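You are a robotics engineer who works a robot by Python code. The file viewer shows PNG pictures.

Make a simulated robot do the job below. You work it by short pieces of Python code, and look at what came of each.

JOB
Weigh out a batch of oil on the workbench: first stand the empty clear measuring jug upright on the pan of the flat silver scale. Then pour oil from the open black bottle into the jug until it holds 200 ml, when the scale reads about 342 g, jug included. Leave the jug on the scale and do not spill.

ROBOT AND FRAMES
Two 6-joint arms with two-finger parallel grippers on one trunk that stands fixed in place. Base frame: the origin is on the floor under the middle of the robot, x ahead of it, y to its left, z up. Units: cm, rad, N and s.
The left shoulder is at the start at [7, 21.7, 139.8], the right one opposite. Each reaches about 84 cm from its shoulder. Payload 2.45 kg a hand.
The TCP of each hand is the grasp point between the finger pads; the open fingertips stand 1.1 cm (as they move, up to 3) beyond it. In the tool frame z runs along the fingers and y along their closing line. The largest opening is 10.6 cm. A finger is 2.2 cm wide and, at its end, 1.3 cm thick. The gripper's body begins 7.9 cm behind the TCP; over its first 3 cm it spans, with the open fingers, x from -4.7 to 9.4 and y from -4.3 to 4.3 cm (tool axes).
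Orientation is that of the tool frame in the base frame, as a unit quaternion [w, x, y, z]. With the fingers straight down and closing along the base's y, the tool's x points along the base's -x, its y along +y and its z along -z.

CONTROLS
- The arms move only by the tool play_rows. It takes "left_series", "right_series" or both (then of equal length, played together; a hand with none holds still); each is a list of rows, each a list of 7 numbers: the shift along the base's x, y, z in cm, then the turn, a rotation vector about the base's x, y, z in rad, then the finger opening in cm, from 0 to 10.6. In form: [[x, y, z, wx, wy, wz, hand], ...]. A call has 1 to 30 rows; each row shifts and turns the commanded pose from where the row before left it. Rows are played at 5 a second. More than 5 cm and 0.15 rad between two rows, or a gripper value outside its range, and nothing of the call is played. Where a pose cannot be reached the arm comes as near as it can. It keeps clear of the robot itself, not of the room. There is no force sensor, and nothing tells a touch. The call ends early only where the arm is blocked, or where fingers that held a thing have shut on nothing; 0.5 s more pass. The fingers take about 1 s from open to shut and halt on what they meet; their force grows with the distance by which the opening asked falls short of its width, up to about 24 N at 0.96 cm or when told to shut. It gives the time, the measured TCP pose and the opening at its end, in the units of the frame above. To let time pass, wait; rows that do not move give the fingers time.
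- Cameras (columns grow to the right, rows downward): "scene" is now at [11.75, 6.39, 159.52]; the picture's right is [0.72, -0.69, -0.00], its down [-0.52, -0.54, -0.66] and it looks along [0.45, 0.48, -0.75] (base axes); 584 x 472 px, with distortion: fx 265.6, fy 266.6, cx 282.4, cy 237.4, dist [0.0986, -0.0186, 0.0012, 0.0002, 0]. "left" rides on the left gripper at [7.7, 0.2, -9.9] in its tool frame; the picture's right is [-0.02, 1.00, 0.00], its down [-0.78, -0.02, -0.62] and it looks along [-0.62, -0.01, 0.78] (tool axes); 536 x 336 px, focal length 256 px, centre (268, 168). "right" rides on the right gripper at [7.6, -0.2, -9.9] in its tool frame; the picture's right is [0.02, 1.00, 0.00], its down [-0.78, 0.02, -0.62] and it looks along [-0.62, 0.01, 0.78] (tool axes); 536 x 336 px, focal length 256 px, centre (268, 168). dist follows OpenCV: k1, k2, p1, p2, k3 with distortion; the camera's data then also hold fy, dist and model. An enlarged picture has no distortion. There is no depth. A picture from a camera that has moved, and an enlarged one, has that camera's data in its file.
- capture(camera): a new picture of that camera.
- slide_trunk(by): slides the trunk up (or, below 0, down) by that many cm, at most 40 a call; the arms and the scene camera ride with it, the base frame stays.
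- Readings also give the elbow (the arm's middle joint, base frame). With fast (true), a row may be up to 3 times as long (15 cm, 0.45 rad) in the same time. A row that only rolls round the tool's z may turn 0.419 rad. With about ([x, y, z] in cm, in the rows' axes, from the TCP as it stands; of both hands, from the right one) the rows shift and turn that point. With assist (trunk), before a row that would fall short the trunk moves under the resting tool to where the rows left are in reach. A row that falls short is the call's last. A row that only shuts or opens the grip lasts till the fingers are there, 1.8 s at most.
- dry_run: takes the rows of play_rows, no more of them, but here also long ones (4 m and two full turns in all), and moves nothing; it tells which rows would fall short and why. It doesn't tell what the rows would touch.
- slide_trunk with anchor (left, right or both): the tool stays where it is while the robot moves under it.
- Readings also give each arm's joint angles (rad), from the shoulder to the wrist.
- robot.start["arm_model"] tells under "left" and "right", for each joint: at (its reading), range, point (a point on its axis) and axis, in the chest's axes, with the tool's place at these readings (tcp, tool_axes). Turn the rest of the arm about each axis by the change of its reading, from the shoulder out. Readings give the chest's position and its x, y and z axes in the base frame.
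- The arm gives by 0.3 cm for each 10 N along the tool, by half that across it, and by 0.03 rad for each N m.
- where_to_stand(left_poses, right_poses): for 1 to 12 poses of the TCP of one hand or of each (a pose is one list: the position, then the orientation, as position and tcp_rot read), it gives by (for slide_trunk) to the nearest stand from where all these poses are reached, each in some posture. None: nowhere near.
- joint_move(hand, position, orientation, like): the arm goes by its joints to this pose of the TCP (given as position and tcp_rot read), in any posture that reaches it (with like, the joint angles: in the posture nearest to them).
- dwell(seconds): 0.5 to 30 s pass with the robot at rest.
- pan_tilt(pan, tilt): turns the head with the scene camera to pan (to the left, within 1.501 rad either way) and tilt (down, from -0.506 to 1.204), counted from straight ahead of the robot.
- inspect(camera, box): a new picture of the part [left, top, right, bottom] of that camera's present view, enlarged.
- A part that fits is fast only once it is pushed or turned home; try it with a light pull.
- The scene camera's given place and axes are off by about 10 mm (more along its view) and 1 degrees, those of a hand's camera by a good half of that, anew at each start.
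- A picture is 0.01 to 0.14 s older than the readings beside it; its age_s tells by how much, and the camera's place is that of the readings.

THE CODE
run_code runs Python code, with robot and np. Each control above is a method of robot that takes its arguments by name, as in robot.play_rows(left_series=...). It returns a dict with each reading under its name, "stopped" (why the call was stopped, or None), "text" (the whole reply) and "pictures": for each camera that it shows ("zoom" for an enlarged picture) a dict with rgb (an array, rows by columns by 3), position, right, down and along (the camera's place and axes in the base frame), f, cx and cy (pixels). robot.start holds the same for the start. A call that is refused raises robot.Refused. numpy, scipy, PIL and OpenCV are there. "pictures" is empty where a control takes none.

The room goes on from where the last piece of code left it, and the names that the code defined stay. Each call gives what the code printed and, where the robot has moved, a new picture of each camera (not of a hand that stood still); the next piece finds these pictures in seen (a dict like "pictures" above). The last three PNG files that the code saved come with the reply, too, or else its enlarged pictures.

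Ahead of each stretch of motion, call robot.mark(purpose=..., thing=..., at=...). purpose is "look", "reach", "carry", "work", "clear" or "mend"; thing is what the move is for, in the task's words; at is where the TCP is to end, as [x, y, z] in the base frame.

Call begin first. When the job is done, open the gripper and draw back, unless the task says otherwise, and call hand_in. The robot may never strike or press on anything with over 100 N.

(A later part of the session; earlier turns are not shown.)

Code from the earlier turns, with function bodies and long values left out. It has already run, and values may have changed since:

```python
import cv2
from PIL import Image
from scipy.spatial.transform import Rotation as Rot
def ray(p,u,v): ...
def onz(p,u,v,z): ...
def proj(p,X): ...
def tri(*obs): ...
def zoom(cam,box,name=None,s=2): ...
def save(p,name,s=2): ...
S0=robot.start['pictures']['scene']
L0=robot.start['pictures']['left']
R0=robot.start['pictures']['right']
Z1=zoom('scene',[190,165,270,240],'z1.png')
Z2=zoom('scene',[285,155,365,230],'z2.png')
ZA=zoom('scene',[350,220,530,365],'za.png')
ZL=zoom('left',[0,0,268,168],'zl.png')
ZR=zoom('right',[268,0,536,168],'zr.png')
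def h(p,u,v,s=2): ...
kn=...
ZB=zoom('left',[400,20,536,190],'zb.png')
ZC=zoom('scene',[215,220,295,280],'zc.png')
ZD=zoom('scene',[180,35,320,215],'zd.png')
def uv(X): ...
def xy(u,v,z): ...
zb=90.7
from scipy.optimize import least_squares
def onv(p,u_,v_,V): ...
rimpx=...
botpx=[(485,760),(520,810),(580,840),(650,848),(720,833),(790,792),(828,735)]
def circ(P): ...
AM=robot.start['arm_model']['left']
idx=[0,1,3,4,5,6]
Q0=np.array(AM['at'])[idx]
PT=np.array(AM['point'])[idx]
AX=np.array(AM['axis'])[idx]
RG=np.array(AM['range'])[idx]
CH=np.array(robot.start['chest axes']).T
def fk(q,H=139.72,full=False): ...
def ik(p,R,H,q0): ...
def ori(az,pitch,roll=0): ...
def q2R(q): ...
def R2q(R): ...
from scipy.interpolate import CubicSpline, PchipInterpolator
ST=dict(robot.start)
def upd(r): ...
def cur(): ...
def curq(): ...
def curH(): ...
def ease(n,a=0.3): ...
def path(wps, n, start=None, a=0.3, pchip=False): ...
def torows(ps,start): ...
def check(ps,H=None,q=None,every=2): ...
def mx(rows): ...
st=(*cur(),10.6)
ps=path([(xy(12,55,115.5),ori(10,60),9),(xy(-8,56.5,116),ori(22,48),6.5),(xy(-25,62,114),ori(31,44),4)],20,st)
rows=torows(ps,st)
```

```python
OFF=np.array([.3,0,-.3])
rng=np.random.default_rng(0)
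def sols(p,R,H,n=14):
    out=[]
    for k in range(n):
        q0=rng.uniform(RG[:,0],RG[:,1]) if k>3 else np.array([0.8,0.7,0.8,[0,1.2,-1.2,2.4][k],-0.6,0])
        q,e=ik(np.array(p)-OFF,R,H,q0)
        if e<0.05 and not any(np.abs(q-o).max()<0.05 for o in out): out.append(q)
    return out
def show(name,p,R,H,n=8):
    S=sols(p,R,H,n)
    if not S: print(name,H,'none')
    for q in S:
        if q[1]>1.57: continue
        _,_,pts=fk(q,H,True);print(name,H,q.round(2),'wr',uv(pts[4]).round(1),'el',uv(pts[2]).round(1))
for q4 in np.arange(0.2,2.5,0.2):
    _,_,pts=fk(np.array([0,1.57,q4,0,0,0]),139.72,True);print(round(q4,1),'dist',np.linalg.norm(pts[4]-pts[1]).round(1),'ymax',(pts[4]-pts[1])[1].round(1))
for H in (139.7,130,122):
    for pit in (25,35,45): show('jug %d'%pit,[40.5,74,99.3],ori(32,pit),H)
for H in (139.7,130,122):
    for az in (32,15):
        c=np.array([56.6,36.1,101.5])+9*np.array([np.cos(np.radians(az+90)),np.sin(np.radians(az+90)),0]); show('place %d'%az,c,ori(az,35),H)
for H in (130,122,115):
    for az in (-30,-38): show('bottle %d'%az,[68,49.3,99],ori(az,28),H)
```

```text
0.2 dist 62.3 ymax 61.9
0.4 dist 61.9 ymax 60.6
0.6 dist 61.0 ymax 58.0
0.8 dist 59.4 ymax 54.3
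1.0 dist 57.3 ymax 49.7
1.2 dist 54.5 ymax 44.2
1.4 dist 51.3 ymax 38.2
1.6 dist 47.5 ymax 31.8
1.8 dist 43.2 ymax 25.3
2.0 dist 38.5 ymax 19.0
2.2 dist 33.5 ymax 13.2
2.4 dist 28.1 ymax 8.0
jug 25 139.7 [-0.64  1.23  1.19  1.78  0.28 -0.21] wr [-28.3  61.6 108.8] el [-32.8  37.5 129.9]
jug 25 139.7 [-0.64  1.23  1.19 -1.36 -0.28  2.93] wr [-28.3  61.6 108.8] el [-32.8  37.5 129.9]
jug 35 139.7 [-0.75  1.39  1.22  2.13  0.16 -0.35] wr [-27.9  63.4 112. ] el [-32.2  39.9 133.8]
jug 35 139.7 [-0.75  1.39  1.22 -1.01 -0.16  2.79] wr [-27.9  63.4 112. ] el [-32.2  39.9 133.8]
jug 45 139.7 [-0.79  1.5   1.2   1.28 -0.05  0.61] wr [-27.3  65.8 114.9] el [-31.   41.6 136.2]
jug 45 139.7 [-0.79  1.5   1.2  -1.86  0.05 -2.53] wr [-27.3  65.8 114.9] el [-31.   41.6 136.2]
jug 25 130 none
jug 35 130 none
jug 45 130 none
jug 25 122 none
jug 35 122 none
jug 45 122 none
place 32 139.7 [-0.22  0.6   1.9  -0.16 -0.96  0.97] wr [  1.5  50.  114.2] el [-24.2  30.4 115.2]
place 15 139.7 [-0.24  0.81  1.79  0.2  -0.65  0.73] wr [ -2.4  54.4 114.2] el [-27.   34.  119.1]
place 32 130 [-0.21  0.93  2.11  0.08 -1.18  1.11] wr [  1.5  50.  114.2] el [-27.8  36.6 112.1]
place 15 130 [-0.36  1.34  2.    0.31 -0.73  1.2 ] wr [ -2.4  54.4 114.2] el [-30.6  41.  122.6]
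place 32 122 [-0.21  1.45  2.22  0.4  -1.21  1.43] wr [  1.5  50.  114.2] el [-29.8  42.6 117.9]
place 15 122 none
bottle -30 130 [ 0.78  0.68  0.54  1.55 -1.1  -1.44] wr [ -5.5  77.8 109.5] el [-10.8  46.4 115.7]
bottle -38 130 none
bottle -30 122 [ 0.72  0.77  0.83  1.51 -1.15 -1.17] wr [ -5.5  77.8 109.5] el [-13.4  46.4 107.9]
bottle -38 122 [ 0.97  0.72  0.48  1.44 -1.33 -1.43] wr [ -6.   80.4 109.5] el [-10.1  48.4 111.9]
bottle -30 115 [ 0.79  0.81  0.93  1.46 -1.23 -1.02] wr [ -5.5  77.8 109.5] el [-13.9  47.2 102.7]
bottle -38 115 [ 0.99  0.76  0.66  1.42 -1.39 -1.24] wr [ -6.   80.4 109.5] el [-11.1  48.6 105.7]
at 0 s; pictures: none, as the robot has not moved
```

```python
p0,R_=cur();st=(p0+[0,0,7],R_,10.6)
ps=path([(xy(20,58,117.5),ori(14,68),9),(xy(6,54,111.5),ori(38,53),7)],14,st)
q=check(ps,H=146.7);print(mx(torows(ps,st)))
G=np.array([40.5,74,99.3]);RG_=ori(32,30)
st2=ps[-1]
ps2=path([(xy(-10,63,106),ori(38,36),5),(xy(-21,70.5,103.5),ori(35,29),3.5),(G-5*RG_[:,2],RG_,3)],16,st2)
q=check(ps2,H=146.7,q=q)
ps3=path([(G,RG_,3)],4,ps2[-1]);q=check(ps3,H=146.7,q=q)
ps4=path([(G+[1,-1.5,5],RG_,3),(xy(-10,76,108),RG_,3),(xy(5.7,67.5,105),RG_,3)],12,ps3[-1]);q=check(ps4,H=146.7,q=q)
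```

```text
0 tcp [ 29.6  60.5 121.9] wr [ 29.4  60.2 143.7] el [  8.   38.7 132.2] cam [ 22.6  53.3 130.7] q [ 0.96  0.    1.06  0.   -2.01  0.01] e 0.34 g 10.5
1 tcp [ 28.6  60.2 121.4] wr [ 27.6  59.1 143.1] el [  6.8  38.  130. ] cam [ 21.4  52.5 129.7] q [ 0.88  0.01  1.2   0.   -2.01  0.03] e 0.49 g 10.4
2 tcp [ 27.   59.8 120.6] wr [ 25.   57.4 142.3] el [  4.9  36.9 127.2] cam [ 19.7  51.4 128.3] q [ 0.76  0.03  1.38  0.01 -2.01  0.06] e 0.29 g 10.1
4 tcp [ 23.   58.8 118.8] wr [ 19.2  53.5 139.9] el [ -0.2  34.3 122.5] cam [ 15.9  48.9 124.6] q [ 0.52  0.09  1.71  0.04 -1.95  0.16] e 0.00 g 9.5
6 tcp [ 18.7  57.6 116.9] wr [ 14.2  49.7 137. ] el [ -6.1  31.6 119.4] cam [ 12.5  46.4 121.1] q [ 0.29  0.17  1.96  0.06 -1.84  0.29] e 0.00 g 8.8
8 tcp [ 14.2  56.4 115. ] wr [ 10.   46.2 134.1] el [-12.4  29.  118.2] cam [  9.4  44.1 117.8] q [ 0.07  0.26  2.13  0.04 -1.72  0.47] e 0.00 g 8.1
10 tcp [  9.6  55.  113. ] wr [  6.6  43.  131.3] el [-18.3  26.7 118.6] cam [  6.5  42.1 114.9] q [-0.14  0.35  2.24 -0.02 -1.61  0.68] e 0.00 g 7.5
12 tcp [  6.4  54.1 111.7] wr [  4.5  41.1 129.4] el [-22.   25.3 119.7] cam [  4.6  40.9 112.9] q [-0.28  0.41  2.29 -0.08 -1.55  0.84] e 0.00 g 7.1
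13 tcp [  6.   54.  111.5] wr [  4.2  40.8 129.1] el [-22.5  25.1 119.9] cam [  4.4  40.7 112.7] q [-0.3   0.42  2.3  -0.09 -1.54  0.87] e 0.00 g 7.0
(np.float64(2.61), np.float64(0.093))
0 tcp [  5.6  54.2 111.3] wr [  3.8  40.9 128.9] el [-23.5  25.6 120.4] cam [  4.   40.9 112.4] q [-0.31  0.45  2.3  -0.07 -1.52  0.9 ] e 0.00 g 6.9
2 tcp [  2.6  56.  110.1] wr [  0.7  41.7 126.8] el [-29.2  29.4 125.4] cam [  1.   42.6 110.4] q [-0.44  0.73  2.28  0.   -1.37  1.14] e 0.00 g 6.6
4 tcp [ -2.3  58.8 108.3] wr [ -4.2  43.  123.6] el [-33.4  36.  135.9] cam [ -3.8  45.5 107.3] q [-0.69  1.17  2.22 -0.02 -1.15  1.63] e 0.00 g 5.9
6 tcp [ -7.6  61.7 106.6] wr [ -9.2  44.4 119.8] el [-30.3  42.4 144.3] cam [ -9.2  48.6 104.3] q [-0.98  1.57  2.09 -0.2  -1.07  2.22] e 0.59 g 5.3
7 tcp [-10.4  63.2 105.9] wr [-11.9  45.2 117.8] el [-30.4  42.3 144.2] cam [-12.   50.2 103. ] q [-1.05  1.57  2.01 -0.32 -1.04  2.33] e 1.01 g 4.9
8 tcp [-13.3  64.7 105.3] wr [-14.9  46.2 116. ] el [-30.5  42.2 144.1] cam [-15.   51.8 101.9] q [-1.11  1.57  1.92 -0.44 -1.01  2.46] e 1.28 g 4.6
9 tcp [-16.1  66.4 104.7] wr [-18.2  47.5 114.6] el [-30.9  41.8 143.8] cam [-17.9  53.6 100.8] q [-1.15  1.55  1.82 -0.56 -0.96  2.57] e 1.32 g 4.2
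10 tcp [-18.7  68.3 104.1] wr [-21.4  49.3 113.8] el [-31.7  40.9 143.3] cam [-20.7  55.6  99.9] q [-1.15  1.51  1.71 -0.69 -0.87  2.66] e 1.10 g 3.9
11 tcp [-21.   70.5 103.5] wr [-24.3  51.5 113.6] el [-31.9  40.7 143.2] cam [-23.2  57.9  99.1] q [-1.15  1.5   1.59 -0.79 -0.78  2.77] e 0.53 g 3.5
12 tcp [-22.6  72.8 102.9] wr [-26.5  54.  113.7] el [-33.2  38.8 141.5] cam [-25.1  60.3  98.5] q [-1.03  1.39  1.47 -0.93 -0.6   2.78] e 0.00 g 3.3
14 tcp [-24.4  76.3 101.9] wr [-28.8  57.7 113. ] el [-33.7  36.  136.6] cam [-27.3  63.8  97.7] q [-0.74  1.19  1.26 -1.26 -0.31  2.84] e 0.00 g 3.0
15 tcp [-24.7  76.7 101.8] wr [-29.1  58.2 112.9] el [-33.5  35.9 136. ] cam [-27.5  64.3  97.6] q [-0.7   1.17  1.22 -1.34 -0.27  2.89] e 0.00 g 3.0
0 tcp [-24.5  77.5 101.3] wr [-28.9  59.  112.5] el [-33.   35.5 134.4] cam [-27.4  65.   97.2] q [-0.62  1.12  1.17 -1.44 -0.22  2.91] e 0.00 g 3.0
2 tcp [-23.9  80.2  99.8] wr [-27.6  61.5 111.2] el [-30.2  35.6 130.5] cam [-26.7  67.7  95.6] q [-0.37  0.99  1.01 -1.74 -0.09  3.  ] e 0.59 g 3.0
3 tcp [-23.7  81.   99.3] wr [-27.1  62.1 110.8] el [-29.3  35.8 129.6] cam [-26.6  68.5  95.1] q [-0.31  0.96  0.97 -1.79 -0.06  3.  ] e 0.88 g 3.0
0 tcp [-23.5  80.9 100.2] wr [-27.2  62.2 111.6] el [-29.8  36.  130.3] cam [-26.4  68.5  96. ] q [-0.34  0.99  1.   -1.76 -0.06  3.  ] e 0.59 g 3.0
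2 tcp [-21.2  80.4 105.2] wr [-25.6  61.9 116.4] el [-32.5  37.7 136.8] cam [-24.   67.9 101.1] q [-0.6   1.23  1.25 -0.89 -0.21  2.45] e 0.00 g 3.0
4 tcp [-14.3  77.8 107.9] wr [-18.7  59.3 119. ] el [-31.3  41.2 142.8] cam [-17.2  65.4 103.7] q [-0.82  1.48  1.54 -0.52 -0.5   2.36] e 0.00 g 3.0
6 tcp [ -6.5  74.3 107.7] wr [-10.9  55.8 118.9] el [-32.   36.6 134.2] cam [ -9.3  61.9 103.6] q [-0.51  1.13  1.71 -0.22 -0.62  1.62] e 0.00 g 3.0
8 tcp [  0.3  70.7 106.5] wr [ -4.1  52.1 117.6] el [-28.1  31.9 125.6] cam [ -2.5  58.2 102.3] q [-0.33  0.77  1.78 -0.25 -0.74  1.24] e 0.00 g 3.0
10 tcp [  5.   67.9 105.2] wr [  0.6  49.4 116.3] el [-23.4  28.2 121. ] cam [  2.2  55.4 101. ] q [-0.25  0.52  1.79 -0.36 -0.78  1.07] e 0.00 g 3.0
11 tcp [  5.7  67.5 105. ] wr [  1.3  49.  116.1] el [-22.7  27.6 120.5] cam [  2.8  55.  100.8] q [-0.24  0.49  1.78 -0.38 -0.78  1.05] e 0.00 g 3.0
at 0 s; pictures: none, as the robot has not moved
```

```python
B=np.array([41.2,74.5,99.0])
for H in (146.7,):
  for az in (25,32,39):
    for pit in (40,48,55):
        R=ori(az,pit);G=B-1.0*R[:,2];hd=np.array([np.cos(np.radians(az)),np.sin(np.radians(az)),0])
        out=[]
        for nm,p in (('g',G),('pre',G-4*hd+[0,0,0.5]),('lift',G+[0,0,3])):
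            q,e=ik(p-OFF,R,H,np.array([-0.5,1.1,1.1,-0.5,-0.4,2.0]));out.append('%s %s e%.1f'%(nm,q.round(2),e))
        print(az,pit,*out)
```

```text
25 40 g [-0.22  1.02  0.84 -0.98  0.28  2.12] e0.0 pre [-0.57  1.16  1.07 -0.15  0.13  1.56] e0.0 lift [-0.39  1.15  0.99 -0.91  0.21  2.24] e0.0
25 48 g [-0.16  1.04  0.83 -1.41  0.43  2.51] e0.0 pre [-0.55  1.21  1.07 -1.09  0.23  2.53] e0.0 lift [-0.32  1.17  0.97 -1.36  0.38  2.66] e0.0
25 55 g [-0.04  1.04  0.77 -1.63  0.6   2.64] e0.0 pre [-0.46  1.21  1.03 -1.38  0.41  2.77] e0.0 lift [-1.15  1.78  1.12  0.5   0.17  1.69] e2.5
32 40 g [-0.27  1.03  0.95  1.57 -0.17 -0.33] e0.0 pre [-0.61  1.17  1.17 -0.28 -0.05  1.81] e0.0 lift [-0.43  1.16  1.08  1.32 -0.13  0.11] e0.0
32 48 g [-0.2   1.05  0.92  1.4  -0.37 -0.18] e0.0 pre [-0.58  1.22  1.16  1.29 -0.18  0.27] e0.0 lift [-0.36  1.18  1.05  1.41 -0.34  0.01] e0.0
32 55 g [-0.09  1.04  0.85  1.33 -0.56 -0.19] e0.0 pre [-0.49  1.23  1.12  1.44 -0.37  0.09] e0.0 lift [-0.22  1.16  0.98  1.38 -0.55 -0.06] e0.0
39 40 g [-0.28  1.02  1.02  0.7  -0.2   0.62] e0.0 pre [-0.6   1.16  1.24 -0.05 -0.22  1.64] e0.0 lift [-0.43  1.15  1.14  0.53 -0.22  0.97] e0.0
39 48 g [-0.21  1.04  0.98  1.03 -0.38  0.28] e0.0 pre [-0.57  1.22  1.23  0.72 -0.27  0.92] e0.0 lift [-0.36  1.18  1.1   1.03 -0.37  0.47] e0.0
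39 55 g [-0.1   1.04  0.91  1.12 -0.56  0.12] e0.0 pre [-0.49  1.22  1.18  1.11 -0.41  0.51] e0.0 lift [-0.23  1.16  1.03  1.17 -0.56  0.25] e0.0
at 0 s; pictures: none, as the robot has not moved
```

```python
def play(ps,start,dry=True,**kw):
    rows=torows(ps,start)
    if dry:
        t=robot.dry_run(left_series=rows)['text']
        if 'fall short' in t: print('NOT PLAYED:',t); return None
    r=upd(robot.play_rows(left_series=rows,**kw))
    p,R=cur();print('stopped',r['stopped'],'t',r['clock'],'pos',p,'err',(p-ps[-1][0]).round(2),'rot err',Rot.from_matrix(R@ps[-1][1].T).as_rotvec().round(3),'grip',r['left_gripper_width'],'q',curq())
    return r
robot.mark(purpose='reach',thing='clear measuring jug',at=[40.7,74.2,99.8])
r=upd(robot.slide_trunk(by=6.9));print(r['text'])
p0,R_=cur();st=(p0,R_,10.6)
ps=path([(xy(22,59,117.5),ori(12,68),9),(xy(6,55,111.5),ori(38,54),7)],13,st)
r=play(ps,st)
```

```text
clock: 1.6
left_position: [64.11, 21.72, 121.87]
left_tcp_rot: [-0.001, -0.001, 1.0, 0.0]
left_gripper_width: 10.6
left_joint angles: [0.974, 0.0, 0.0, 1.052, 0.0, -2.025, 0.0]
left_elbow: [33.17, 21.27, 132.28]
right_position: [64.21, -21.71, 121.88]
right_tcp_rot: [0.0, 0.0, 1.0, -0.001]
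right_gripper_width: 10.61
right_joint angles: [0.977, 0.0, 0.0, 1.049, 0.0, -2.025, 0.0]
right_elbow: [33.58, -21.88, 132.31]
trunk travel left (down, up): [-93.9, 0.1]
chest position: [0.62, 0.0, 146.56]
chest axes: [[1.0, 0.0, -0.0043], [0.0, 1.0, 0.0], [0.0043, 0.0, 1.0]]
head pan, tilt: [0.81, 0.852]
stopped None t 5.5 pos [ 42.99  34.43 111.66] err [-0.14 -0.22  0.16] rot err [ 0.002 -0.002 -0.008] grip 6.96 q [-0.276  0.476  2.285 -0.024 -1.55   0.892]
at 6 s; pictures: scene, right, left
```

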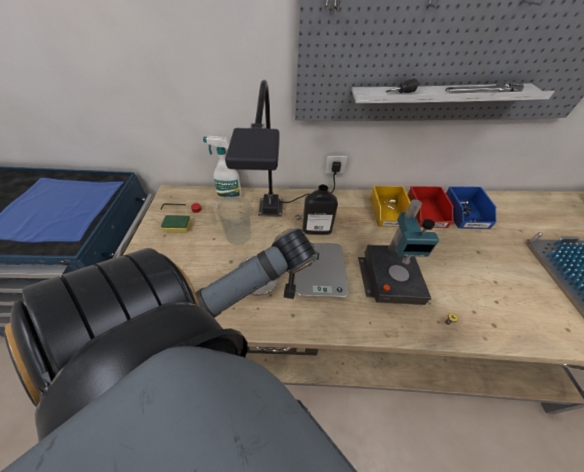

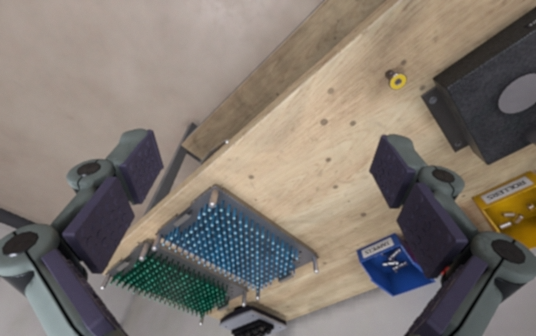

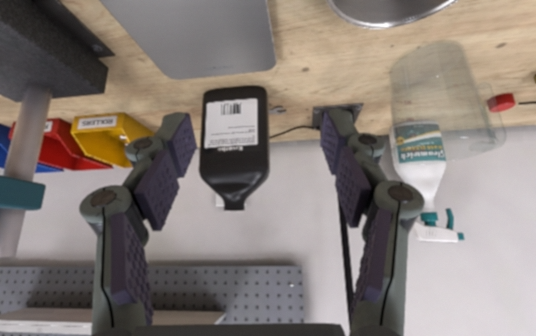

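```python
S1=seen['scene'];L1=seen['left']
A1=zoom('scene',[225,215,365,315],'a1.png')
B1=zoom('left',[320,0,536,175],'b1.png')
C1=zoom('left',[150,50,320,220],'c1.png')
```

```text
at 6 s; pictures: a1.png, b1.png, c1.png
```

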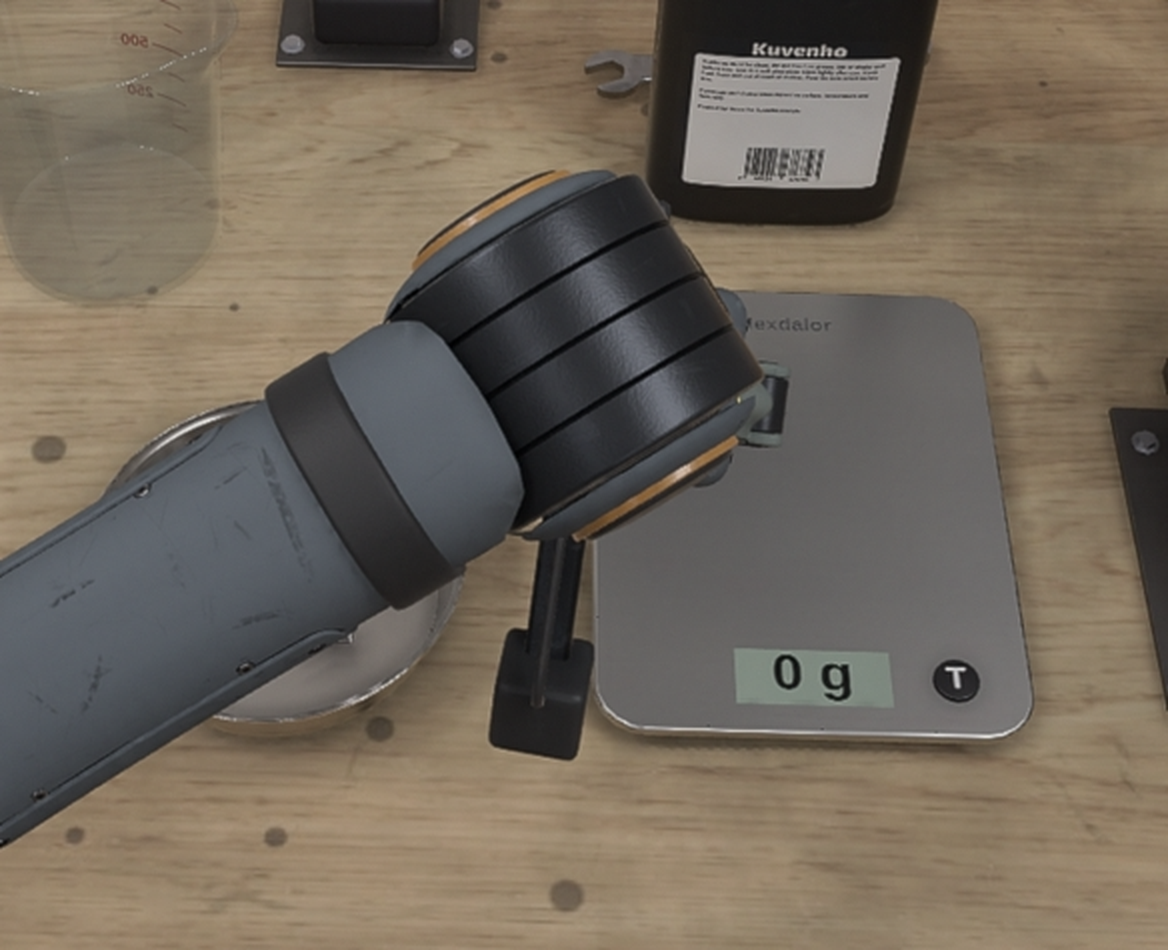

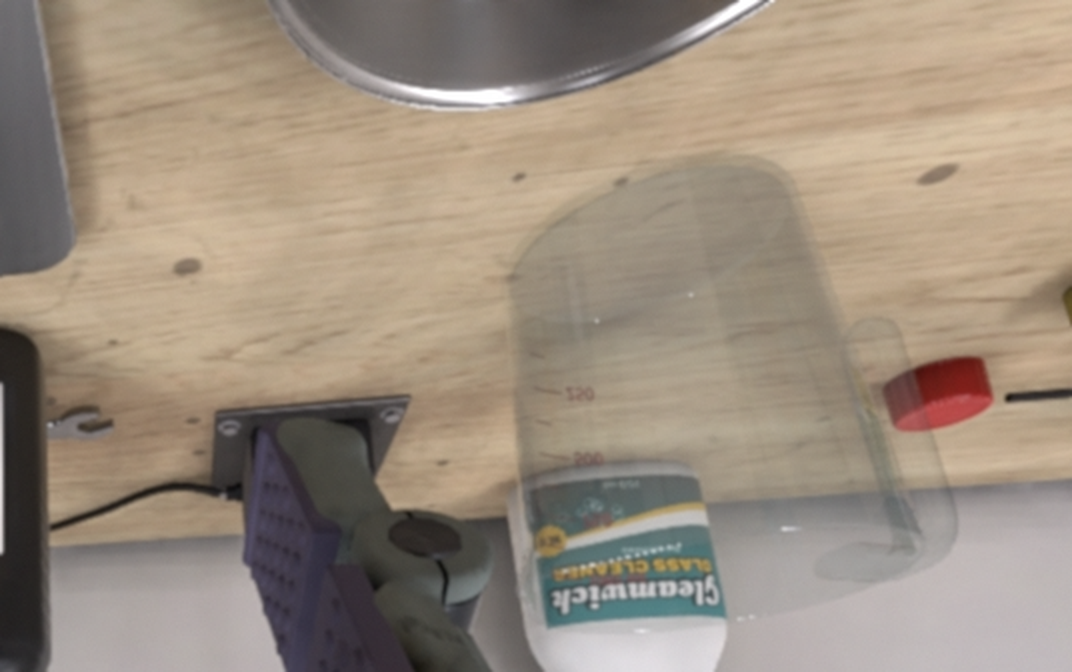

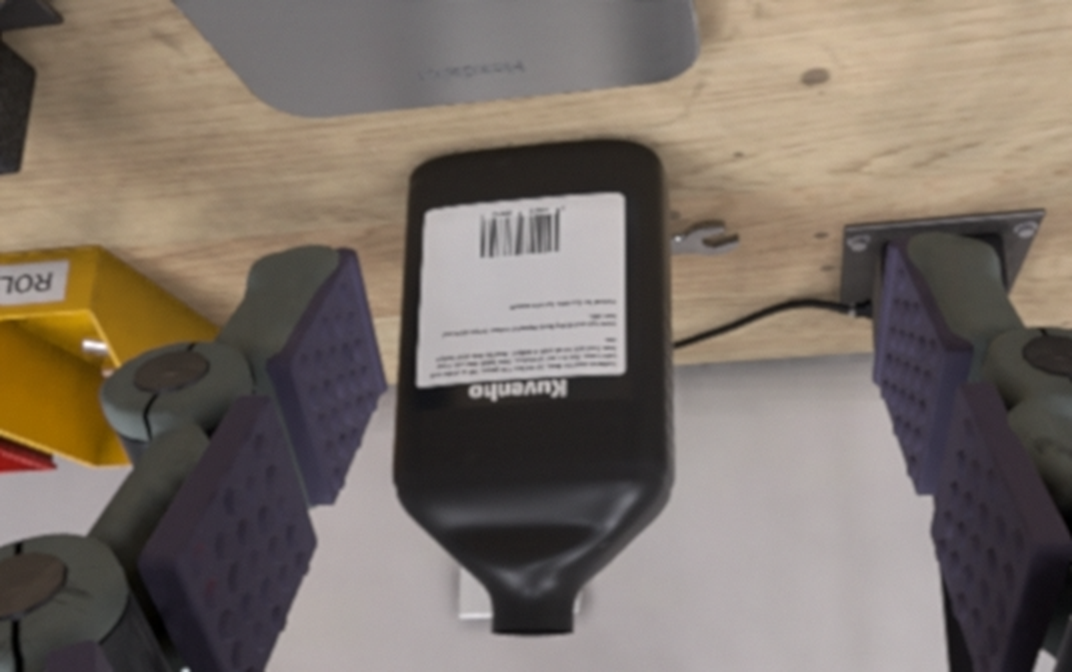

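```python
def camkind(p): return p['_k']
for p in (S0,Z1,Z2,ZA,ZC,ZD,S1,A1): p['_k']=0
for p in (L0,ZL,ZB,L1,B1,C1): p['_k']=1
for p in (R0,ZR): p['_k']=2
CAL=np.zeros((3,6))
def fix(p,C=None):
    c=(CAL if C is None else C)[p['_k']];M=np.stack([p['right'],p['down'],p['along']],1)
    M2=M@Rot.from_rotvec(c[3:]).as_matrix();q=dict(p);q['position']=np.array(p['position'])+M@c[:3];q['right'],q['down'],q['along']=M2.T;return q
def hh(p,u,v,s=2): return (fix(p),(u+.5)/s-.5,(v+.5)/s-.5)
OB={}
for i,(a,b,c) in enumerate(kn): OB[('k%d' if i<4 else 'y%d')%i]=[h(ZA,*a),h(ZL,*b),h(ZR,*c)]
OB['ka']=[h(ZC,1016,133),h(B1,187,266),h(C1,815,76)]
OB['kb']=[h(Z1,850,853),h(ZC,527,218),h(B1,518,177),h(A1,234,307)]
OB['kc']=[h(Z1,719,827),h(B1,621,181),h(A1,152,290)]
OB['kd']=[h(Z1,328,780),h(B1,938,174)]
OB['bolt1']=[h(Z1,945,447),h(B1,393,415),h(A1,292,43)]
OB['bolt2']=[h(A1,461,47),h(B1,229,428),h(Z2,12,579)]
OB['bolt3']=[h(ZA,141,191),h(ZB,163,257),h(A1,1146,440)]
OB['btn']=[h(ZA,316,362),h(ZL,790,154)]
OB['TL']=[h(Z2,388,562),h(A1,694,54),h(C1,626,374)]
OB['TR']=[h(Z2,717,570),h(A1,900,59),h(C1,417,387),h(ZB,816,426)]
OB['BL']=[h(Z2,366,779),h(A1,682,181),h(C1,625,194),h(ZB,957,100)]
OB['BR']=[h(A1,877,186),h(C1,425,211),h(ZB,665,304)]
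def bundle(extra=None):
    global CAL,zb,PTS
    names=list(OB);X0=np.array([tri(*OB[n])[0] for n in names])
    sig=np.array([[.7,.7,1.2,.012,.012,.012],[.35,.35,.6,.007,.007,.007],[.35,.35,.6,.007,.007,.007]])
    def f(x):
        C=x[:18].reshape(3,6);z=x[18];X=x[19:].reshape(-1,3);res=[(C/sig).ravel()]
        for n,P in zip(names,X):
            for p,u,v in OB[n]:
                q=fix(p,C);d=np.linalg.norm(P-q['position']);res.append((proj(q,P)[0]-[u,v])/p['f']/np.hypot(0.002,0.08/d))
            if n[0]=='k': res.append([(P[2]-z)/0.03])
        if extra: res.append(extra(C))
        return np.concatenate(res)
    s=least_squares(f,np.r_[CAL.ravel(),zb,X0.ravel()]);CAL=s.x[:18].reshape(3,6);zb=s.x[18];PTS=dict(zip(names,s.x[19:].reshape(-1,3)))
    print('rms',np.sqrt(np.mean(s.fun**2)),'max',np.abs(s.fun).max(),'zb',zb);print(CAL)
bundle()
for n in ('TL','TR','BL','BR','bolt1','bolt2'): print(n,PTS[n],uv(PTS[n]))
print('tip',tri(hh(Z1,341,573),hh(B1,873,341)),'elbow',tri(hh(Z1,288,322),hh(B1,925,548)),'root',tri(hh(Z1,398,327),hh(B1,845,562)))
print('bottom',circ([onz(*hh(Z1,*a),zb) for a in botpx]))
for z in (104,104.5,105): print(z,circ([onz(*hh(Z1,*a),z) for a in rimpx]),'spout',onz(*hh(Z1,852,378),z))
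for z in (92,93,94,95):
    print(z,'dish',circ([onz(*hh(A1,*a),z) for a in [(108,490),(150,437),(240,402),(463,575),(440,645),(380,697),(300,721),(220,722)]]),circ([onz(*hh(B1,*a),z) for a in [(268,2),(320,68),(400,103),(480,110),(580,92),(680,56),(772,3)]]))
print('neck',tri(hh(Z2,592,186),hh(C1,533,632)))
for z in (92.3,92.8): print('scale',[uv(onz(*hh(A1,*a),z)) for a in [(593,560),(594,680),(650,733),(980,738),(1030,680),(978,340),(930,296),(760,291),(735,648),(893,707),(956,679)]],[uv(onz(*hh(C1,*a),z)) for a in [(697,20),(620,87),(340,116),(200,30)]])
print('lamp',uv(tri(hh(S0,219,122,1),hh(S1,226,160,1))[0]),uv(tri(hh(S0,276,135,1),hh(S1,277,170,1))[0]))
```

```text
rms 0.25322544141385006 max 1.050174341507074 zb 90.23375883961474
[[-0.293 -0.109 -1.026 -0.001  0.006 -0.004]
 [ 0.064  0.307  0.63  -0.005  0.003  0.004]
 [-0.049 -0.092  0.472  0.001 -0.002 -0.   ]]
TL [ 64.98   49.253 101.18 ] [ 11.121  80.775 101.18 ]
TR [ 71.19   43.15  101.095] [ 19.827  80.851 101.095]
BL [65.164 49.373 93.044] [11.166 80.99  93.044]
BR [71.198 43.143 93.119] [19.838 80.852 93.119]
bolt1 [59.639 70.165 90.733] [-7.443 91.785 90.733]
bolt2 [65.57  64.267 90.682] [ 0.921 91.809 90.682]
tip (array([41.427, 74.645, 94.151]), [0.07, 0.07]) elbow (array([ 41.684,  74.66 , 102.857]), [0.09, 0.09]) root (array([ 43.425,  71.89 , 103.407]), [0.04, 0.04])
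bottom (array([46.308, 67.243]), np.float64(4.99), np.float64(0.016903085094570332))
104 (array([46.463, 67.545]), np.float64(5.89), np.float64(0.0469041575982343)) spout [ 50.382  61.587 104.   ]
104.5 (array([46.149, 67.   ]), np.float64(5.84), np.float64(0.0469041575982343)) spout [ 50.034  61.095 104.5  ]
105 (array([45.836, 66.456]), np.float64(5.79), np.float64(0.0469041575982343)) spout [ 49.686  60.603 105.   ]
92 dish (array([39.331, 47.312]), np.float64(7.74), np.float64(0.11618950038622251)) (array([38.983, 48.216]), np.float64(8.23), np.float64(0.025872528966106905))
93 dish (array([38.953, 46.766]), np.float64(7.64), np.float64(0.11618950038622251)) (array([38.764, 47.34 ]), np.float64(7.87), np.float64(0.025872528966106905))
94 dish (array([38.575, 46.22 ]), np.float64(7.54), np.float64(0.11174049176551891)) (array([38.545, 46.463]), np.float64(7.52), np.float64(0.023299294900428702))
95 dish (array([38.198, 45.674]), np.float64(7.43), np.float64(0.11174049176551891)) (array([38.326, 45.586]), np.float64(7.17), np.float64(0.02166535841157586))
neck (array([ 70.162,  48.176, 110.91 ]), [0.01, 0.01])
scale [array([ 7.027, 61.055, 92.3  ]), array([ 7.016, 55.651, 92.3  ]), array([ 9.09 , 53.456, 92.3  ]), array([21.43 , 53.582, 92.3  ]), array([23.642, 56.104, 92.3  ]), array([23.689, 72.704, 92.3  ]), array([21.889, 75.116, 92.3  ]), array([14.468, 75.188, 92.3  ]), array([12.459, 57.198, 92.3  ]), array([18.3  , 54.801, 92.3  ]), array([20.822, 56.071, 92.3  ])] [array([ 6.995, 71.883, 92.3  ]), array([10.168, 74.934, 92.3  ]), array([20.902, 74.878, 92.3  ]), array([23.288, 69.635, 92.3  ])]
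scale [array([ 7.002, 60.729, 92.8  ]), array([ 6.991, 55.361, 92.8  ]), array([ 9.052, 53.181, 92.8  ]), array([21.309, 53.305, 92.8  ]), array([23.506, 55.811, 92.8  ]), array([23.554, 72.3  , 92.8  ]), array([21.766, 74.696, 92.8  ]), array([14.393, 74.768, 92.8  ]), array([12.398, 56.898, 92.8  ]), array([18.2  , 54.516, 92.8  ]), array([20.705, 55.778, 92.8  ])] [array([ 6.937, 71.268, 92.8  ]), array([10.04 , 74.253, 92.8  ]), array([20.541, 74.198, 92.8  ]), array([22.875, 69.069, 92.8  ])]
lamp [ -7.747  54.688 139.476] [  1.47   54.942 137.424]
at 6 s; pictures: none, as the robot has not moved
```

```python
def plane_view(p,O,ex,ey,xr,yr,res=40,name=None,grid=1):
    xs=np.arange(xr[0],xr[1],1/res);ys=np.arange(yr[1],yr[0],-1/res);X,Y=np.meshgrid(xs,ys)
    P=O+X.reshape(-1,1)*ex+Y.reshape(-1,1)*ey;m=proj(p,P).reshape(*X.shape,2).astype(np.float32)
    im=cv2.remap(np.asarray(p['rgb']).astype(np.uint8),m[...,0],m[...,1],cv2.INTER_CUBIC);ov=im.copy()
    for x in np.arange(np.ceil(xr[0]),xr[1],grid): c=int((x-xr[0])*res);cv2.line(ov,(c,0),(c,im.shape[0]),(0,255,255),1);cv2.putText(im,'%g'%x,(c+2,12),0,0.4,(255,0,0),1)
    for y in np.arange(np.ceil(yr[0]),yr[1],grid): c=int((yr[1]-y)*res);cv2.line(ov,(0,c),(im.shape[1],c),(0,255,255),1);cv2.putText(im,'%g'%y,(2,c-2),0,0.4,(255,0,0),1)
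    im=cv2.addWeighted(im,.75,ov,.25,0)
    if name: Image.fromarray(im).save(name)
    return im
p,R=cur()
plane_view(fix(L1),p+1.1*R[:,0],R[:,1],R[:,2],(-9,9),(-8,5),60,'f1.png')
pp,RR=np.array(robot.start['left_position']),q2R(robot.start['left_tcp_rot'])
_=plane_view(fix(L0),pp+1.1*RR[:,0],RR[:,1],RR[:,2],(-9,9),(-8,5),60,'f0.png')
```

```text
at 6 s; pictures: f1.png, f0.png
```

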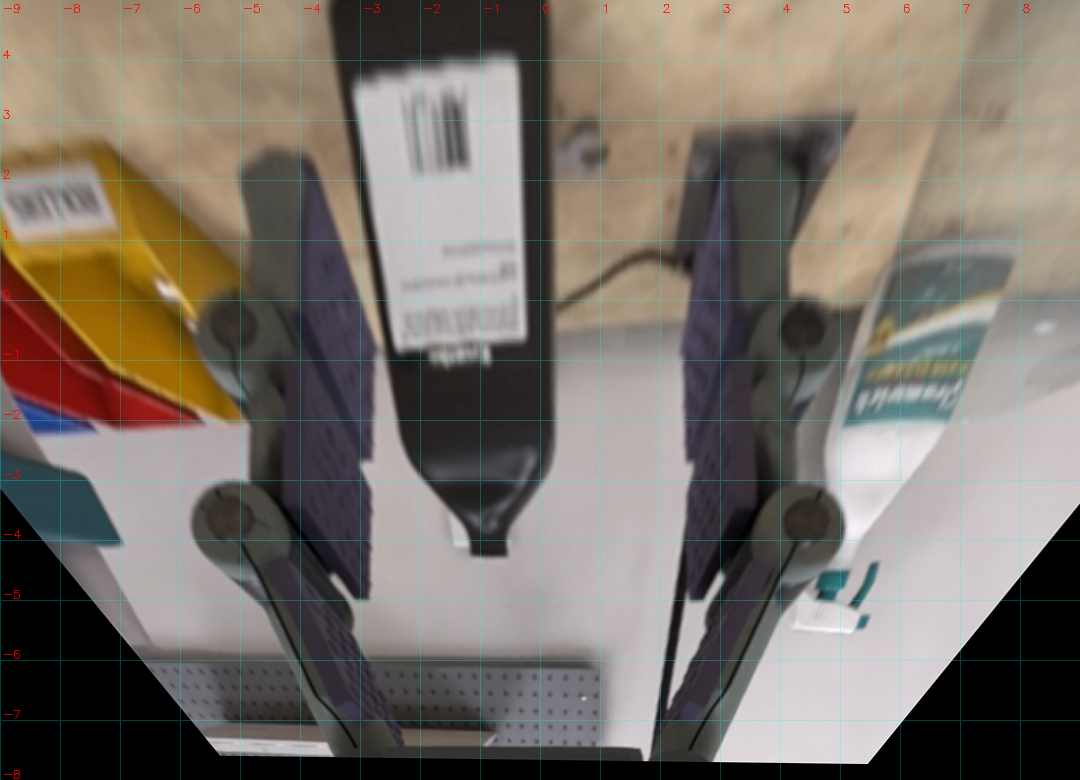

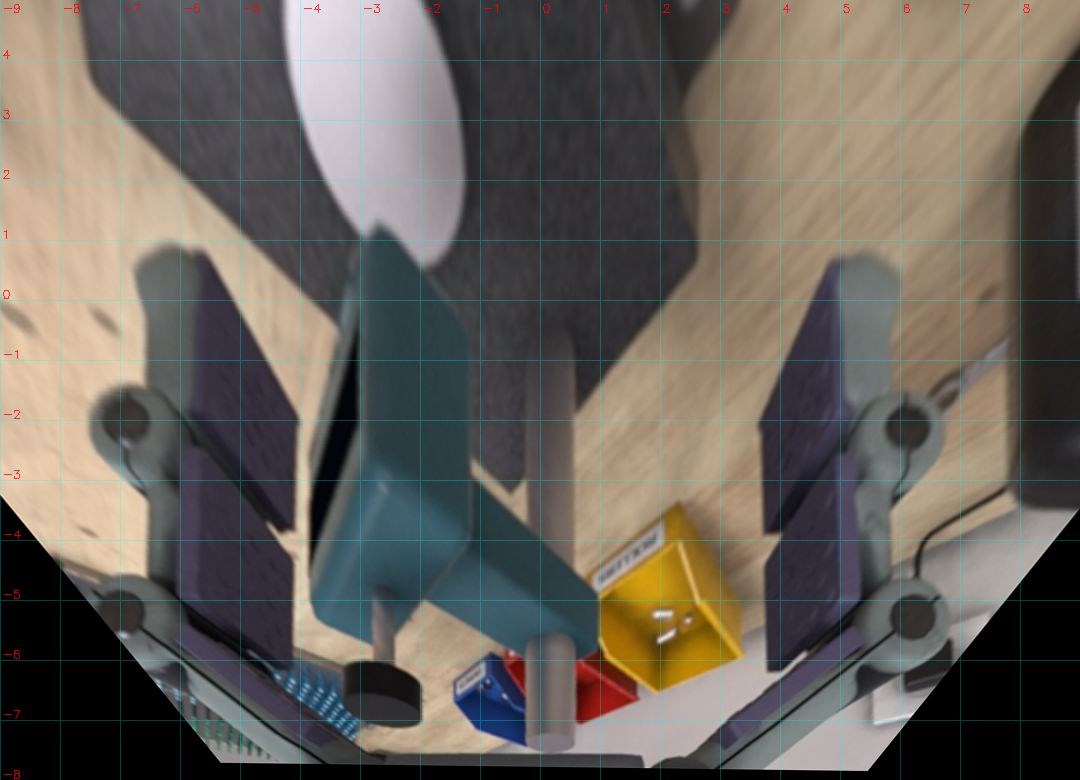

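```python
p1,R1=cur()
def pv2px(cam,p,R,c,r): return proj(fix(cam),p+1.1*R[:,0]+(c/60-9)*R[:,1]+(5-r/60)*R[:,2])[0]
FP=[(L1,p1,R1,pv2px(L1,p1,R1,233,324),pv2px(L1,p1,R1,804,325)),(L1,p1,R1,pv2px(L1,p1,R1,230,517),pv2px(L1,p1,R1,807,518)),
    (L0,pp,RR,pv2px(L0,pp,RR,126,417),pv2px(L0,pp,RR,906,423)),(L0,pp,RR,pv2px(L0,pp,RR,122,611),pv2px(L0,pp,RR,912,616))]
def extra(C):
    res=[]
    for cam,p,R,a,b in FP:
        q=fix(cam,C);T=[]
        for px in (a,b):
            o,d=ray(q,*px);o=R.T@(o-p);d=R.T@d;T.append(o+d*(1.1-o[0])/d[0])
        res+=[(T[0][1]+T[1][1])/2/0.05,(T[0][2]-T[1][2])/0.08]
    return res
bundle(extra);print(np.round(extra(CAL),2))
print('tip',tri(hh(Z1,341,573),hh(B1,873,341)),'elbow',tri(hh(Z1,288,322),hh(B1,925,548)),'root',tri(hh(Z1,398,327),hh(B1,845,562)))
print('bottom',circ([onz(*hh(Z1,*a),zb) for a in botpx]))
print('neck',tri(hh(Z2,592,186),hh(C1,533,632)))
B=(tri(hh(Z1,341,573),hh(B1,873,341))[0]+tri(hh(Z1,288,322),hh(B1,925,548))[0])/2;B[2]=98.3
RJ=ori(33,50);G=B-1.6*RJ[:,2];hd=np.array([np.cos(np.radians(33)),np.sin(np.radians(33)),0])
PRE=G-4.3*hd+[0,0,0.4];print(B,G,PRE,uv(PRE))
st=(p1,R1,7)
ps=path([(xy(-4,61.5,105.5),ori(38,52),5),(xy(-16.5,69.5,101.3),ori(35,50),3.2),(PRE,RJ,2.7)],16,st)
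q=check(ps,every=1);print(mx(torows(ps,st)));print(robot.dry_run(left_series=torows(ps,st))['text'])
```

```text
rms 0.2818879750944445 max 1.1690628730843182 zb 90.02246228075617
[[-0.511 -0.108 -1.143 -0.001  0.005 -0.006]
 [ 0.409  0.305  0.665 -0.005  0.004  0.001]
 [ 0.003 -0.052  0.512  0.    -0.001 -0.   ]]
[ 0.14 -0.45  0.21 -0.28 -0.47  0.45 -0.06  0.49]
tip (array([41.244, 75.171, 93.921]), [0.06, 0.06]) elbow (array([ 41.487,  75.17 , 102.687]), [0.1, 0.1]) root (array([ 43.239,  72.381, 103.25 ]), [0.05, 0.05])
bottom (array([46.162, 67.715]), np.float64(5.02), np.float64(0.016903085094570332))
neck (array([ 70.088,  48.582, 110.873]), [0.03, 0.03])
[41.365 75.17  98.3  ] [40.503 74.61  99.526] [36.896 72.268 99.926] [-25.012  77.191  99.926]
0 tcp [  5.7  55.  111.4] wr [  3.8  42.1 129.2] el [-23.8  27.4 120.9] cam [  4.   41.7 112.7] q [-0.28  0.51  2.28 -0.   -1.54  0.92] e 0.00 g 6.9
1 tcp [  4.6  55.8 110.7] wr [  2.7  42.8 128.4] el [-26.   29.  122.7] cam [  2.9  42.5 112. ] q [-0.32  0.62  2.26  0.06 -1.49  1.  ] e 0.00 g 6.7
2 tcp [  2.9  57.  109.5] wr [  1.1  43.9 127.2] el [-28.7  31.2 125.7] cam [  1.2  43.7 110.8] q [-0.38  0.77  2.23  0.13 -1.4   1.12] e 0.00 g 6.4
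3 tcp [  0.7  58.4 108.1] wr [ -1.   45.2 125.7] el [-31.   33.7 129.7] cam [ -0.9  45.1 109.3] q [-0.46  0.94  2.18  0.2  -1.27  1.26] e 0.00 g 5.9
4 tcp [ -1.7  60.  106.7] wr [ -3.5  46.7 124.2] el [-32.4  36.2 134.2] cam [ -3.3  46.7 107.8] q [-0.56  1.13  2.13  0.24 -1.13  1.42] e 0.00 g 5.4
5 tcp [ -4.2  61.6 105.4] wr [ -6.   48.1 122.8] el [-32.4  39.1 139.2] cam [ -5.8  48.3 106.3] q [-0.68  1.33  2.06  0.25 -0.97  1.62] e 0.00 g 5.0
6 tcp [ -6.8  63.2 104.3] wr [ -8.5  49.6 121.3] el [-30.1  42.6 144.4] cam [ -8.5  49.9 105.1] q [-0.85  1.57  1.99  0.2  -0.83  1.92] e 0.25 g 4.6
7 tcp [ -9.4  64.8 103.3] wr [-10.8  51.  119.8] el [-30.1  42.6 144.4] cam [-11.3  51.5 104. ] q [-0.89  1.57  1.9   0.14 -0.75  1.96] e 0.76 g 4.2
8 tcp [-12.1  66.4 102.4] wr [-13.4  52.6 118.5] el [-30.2  42.5 144.3] cam [-14.1  53.1 103. ] q [-0.93  1.57  1.81  0.08 -0.65  2.  ] e 1.10 g 3.8
9 tcp [-14.7  68.2 101.7] wr [-16.3  54.4 117.6] el [-30.3  42.5 144.2] cam [-16.9  54.9 102.2] q [-0.97  1.57  1.71  0.01 -0.54  2.06] e 1.22 g 3.5
10 tcp [-17.3  70.1 101.1] wr [-19.3  56.4 117.1] el [-30.3  42.4 144.2] cam [-19.6  56.9 101.6] q [-0.99  1.57  1.6  -0.07 -0.42  2.13] e 1.02 g 3.2
11 tcp [-19.7  72.2 100.7] wr [-22.3  58.4 117.2] el [-30.3  42.4 144.2] cam [-22.2  58.9 101.1] q [-1.01  1.57  1.49 -0.16 -0.3   2.22] e 0.45 g 3.0
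12 tcp [-21.8  74.1 100.4] wr [-24.8  60.2 117.2] el [-32.2  40.  141.4] cam [-24.5  60.9 100.8] q [-0.84  1.41  1.38  0.28 -0.19  1.58] e 0.00 g 2.9
13 tcp [-23.5  75.8 100.1] wr [-26.6  61.9 117. ] el [-32.7  38.5 138.6] cam [-26.3  62.6 100.6] q [-0.69  1.3   1.26  0.92 -0.18  0.77] e 0.00 g 2.8
14 tcp [-24.6  76.8 100. ] wr [-27.7  63.  116.9] el [-32.4  38.  137. ] cam [-27.4  63.7 100.4] q [-0.59  1.24  1.18  1.24 -0.21  0.36] e 0.00 g 2.7
15 tcp [-25.   77.2  99.9] wr [-28.1  63.3 116.8] el [-32.2  37.9 136.5] cam [-27.8  64.  100.4] q [-0.56  1.22  1.14  1.33 -0.23  0.24] e 0.00 g 2.7
(np.float64(3.25), np.float64(0.015))
left hand would fall short: row 8, 9, 10, 11, 12, 13, 14, 15 (row 8: the arm can't take that pose from this posture; short by 3.3 cm and 0.017 rad; another posture of the arm reaches the last pose; with assist the robot looks for a place from which the rows are in reach)
at 6 s; pictures: scene
```

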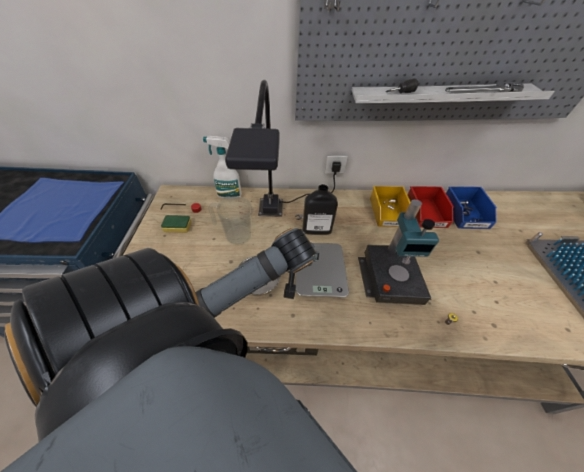

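```python
JC=np.array([46.16,67.72])
def fingerpts(p,R,g):
    tip=np.interp(g,[0,3,7,10.6],[2.9,3.0,2.5,1.1]);P=[]
    for s in (-1,1):
        for x in (-1.1,1.1):
            for y,z in ((g/2,tip),(g/2+1.3,tip),(g/2+1.9,tip-2.9),(g/2+2,tip-6.2),(g/2,tip-3),(g/2,tip-6)): P.append([x,s*y,z])
    return p+np.array(P)@R.T
ps=path([(xy(-4,63,104.5),ori(43,48),5),(xy(-14.5,69.5,100.3),ori(43,46),3.2),(xy(-21.8,73.6,99.6),ori(38,49),2.7),(PRE,RJ,2.7)],17,st)
q=check(ps,every=1);print(mx(torows(ps,st)))
print([round(float(np.linalg.norm(fingerpts(*a)[:,:2]-JC,axis=1).min()-5.7),1) for a in ps])
print(robot.dry_run(left_series=torows(ps,st))['text'])
```

```text
0 tcp [  5.7  55.  111.4] wr [  3.9  42.  129.2] el [-23.6  27.2 120.7] cam [  4.1  41.7 112.7] q [-0.28  0.5   2.28 -0.01 -1.54  0.91] e 0.00 g 6.9
1 tcp [  4.9  55.8 110.7] wr [  3.2  42.6 128.4] el [-25.1  28.2 121.9] cam [  3.3  42.5 111.9] q [-0.31  0.57  2.26  0.02 -1.5   0.97] e 0.00 g 6.8
2 tcp [  3.5  57.  109.6] wr [  1.9  43.5 127.1] el [-27.1  29.6 123.7] cam [  2.1  43.6 110.6] q [-0.35  0.67  2.22  0.05 -1.43  1.07] e 0.00 g 6.5
3 tcp [  1.7  58.5 108.3] wr [  0.4  44.7 125.5] el [-28.9  31.  125.8] cam [  0.6  45.1 109. ] q [-0.39  0.77  2.17  0.08 -1.34  1.17] e 0.00 g 6.1
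4 tcp [ -0.4  60.2 106.8] wr [ -1.4  46.  123.7] el [-30.4  32.3 128. ] cam [ -1.2  46.8 107.2] q [-0.44  0.87  2.11  0.1  -1.24  1.27] e 0.00 g 5.7
5 tcp [ -2.6  61.9 105.4] wr [ -3.4  47.4 122. ] el [-31.4  33.3 129.8] cam [ -3.2  48.5 105.5] q [-0.49  0.94  2.05  0.1  -1.14  1.35] e 0.00 g 5.3
6 tcp [ -4.9  63.6 104. ] wr [ -5.5  48.8 120.3] el [-32.1  34.  131.4] cam [ -5.3  50.2 103.9] q [-0.53  1.01  1.97  0.09 -1.05  1.43] e 0.00 g 4.8
7 tcp [ -7.3  65.3 102.8] wr [ -7.8  50.2 118.8] el [-32.6  34.7 132.8] cam [ -7.6  51.9 102.4] q [-0.57  1.06  1.9   0.08 -0.95  1.5 ] e 0.00 g 4.4
8 tcp [ -9.8  66.9 101.7] wr [-10.3  51.6 117.6] el [-32.9  35.4 134.2] cam [-10.1  53.5 101.2] q [-0.61  1.11  1.82  0.07 -0.85  1.56] e 0.00 g 4.0
9 tcp [-12.5  68.5 100.8] wr [-13.1  53.1 116.6] el [-33.1  36.2 135.6] cam [-12.8  55.  100.3] q [-0.66  1.17  1.74  0.07 -0.74  1.62] e 0.00 g 3.5
10 tcp [-15.3  69.9 100.1] wr [-16.1  54.7 116.1] el [-33.2  37.1 137.2] cam [-15.8  56.4  99.7] q [-0.71  1.23  1.65  0.08 -0.63  1.68] e 0.00 g 3.2
11 tcp [-18.1  71.2  99.7] wr [-19.2  56.3 116. ] el [-33.1  38.1 138.9] cam [-18.9  57.8  99.6] q [-0.77  1.3   1.56  0.11 -0.49  1.72] e 0.00 g 3.0
12 tcp [-20.6  72.7  99.6] wr [-22.3  58.2 116.1] el [-32.9  38.7 139.7] cam [-22.   59.3  99.7] q [-0.79  1.34  1.46  0.18 -0.36  1.67] e 0.00 g 2.8
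13 tcp [-22.6  74.3  99.6] wr [-24.8  60.1 116.4] el [-32.8  38.5 139.1] cam [-24.5  61.   99.9] q [-0.74  1.31  1.35  0.42 -0.25  1.36] e 0.00 g 2.7
14 tcp [-23.9  75.8  99.8] wr [-26.6  61.8 116.6] el [-32.7  38.1 137.8] cam [-26.3  62.6 100.2] q [-0.66  1.27  1.25  0.87 -0.21  0.8 ] e 0.00 g 2.7
15 tcp [-24.7  76.8  99.9] wr [-27.7  62.9 116.8] el [-32.4  38.  136.8] cam [-27.4  63.7 100.3] q [-0.59  1.23  1.17  1.22 -0.22  0.37] e 0.00 g 2.7
16 tcp [-25.   77.2  99.9] wr [-28.1  63.3 116.8] el [-32.2  37.9 136.5] cam [-27.8  64.  100.4] q [-0.56  1.22  1.14  1.33 -0.23  0.24] e 0.00 g 2.7
(np.float64(3.21), np.float64(0.043))
[22.3, 21.2, 19.5, 17.3, 14.9, 12.4, 9.9, 7.5, 5.3, 3.5, 2.2, 0.9, 0.1, 0.1, 0.4, 0.8, 1.0]
every row is in reach
at 6 s; pictures: scene
```

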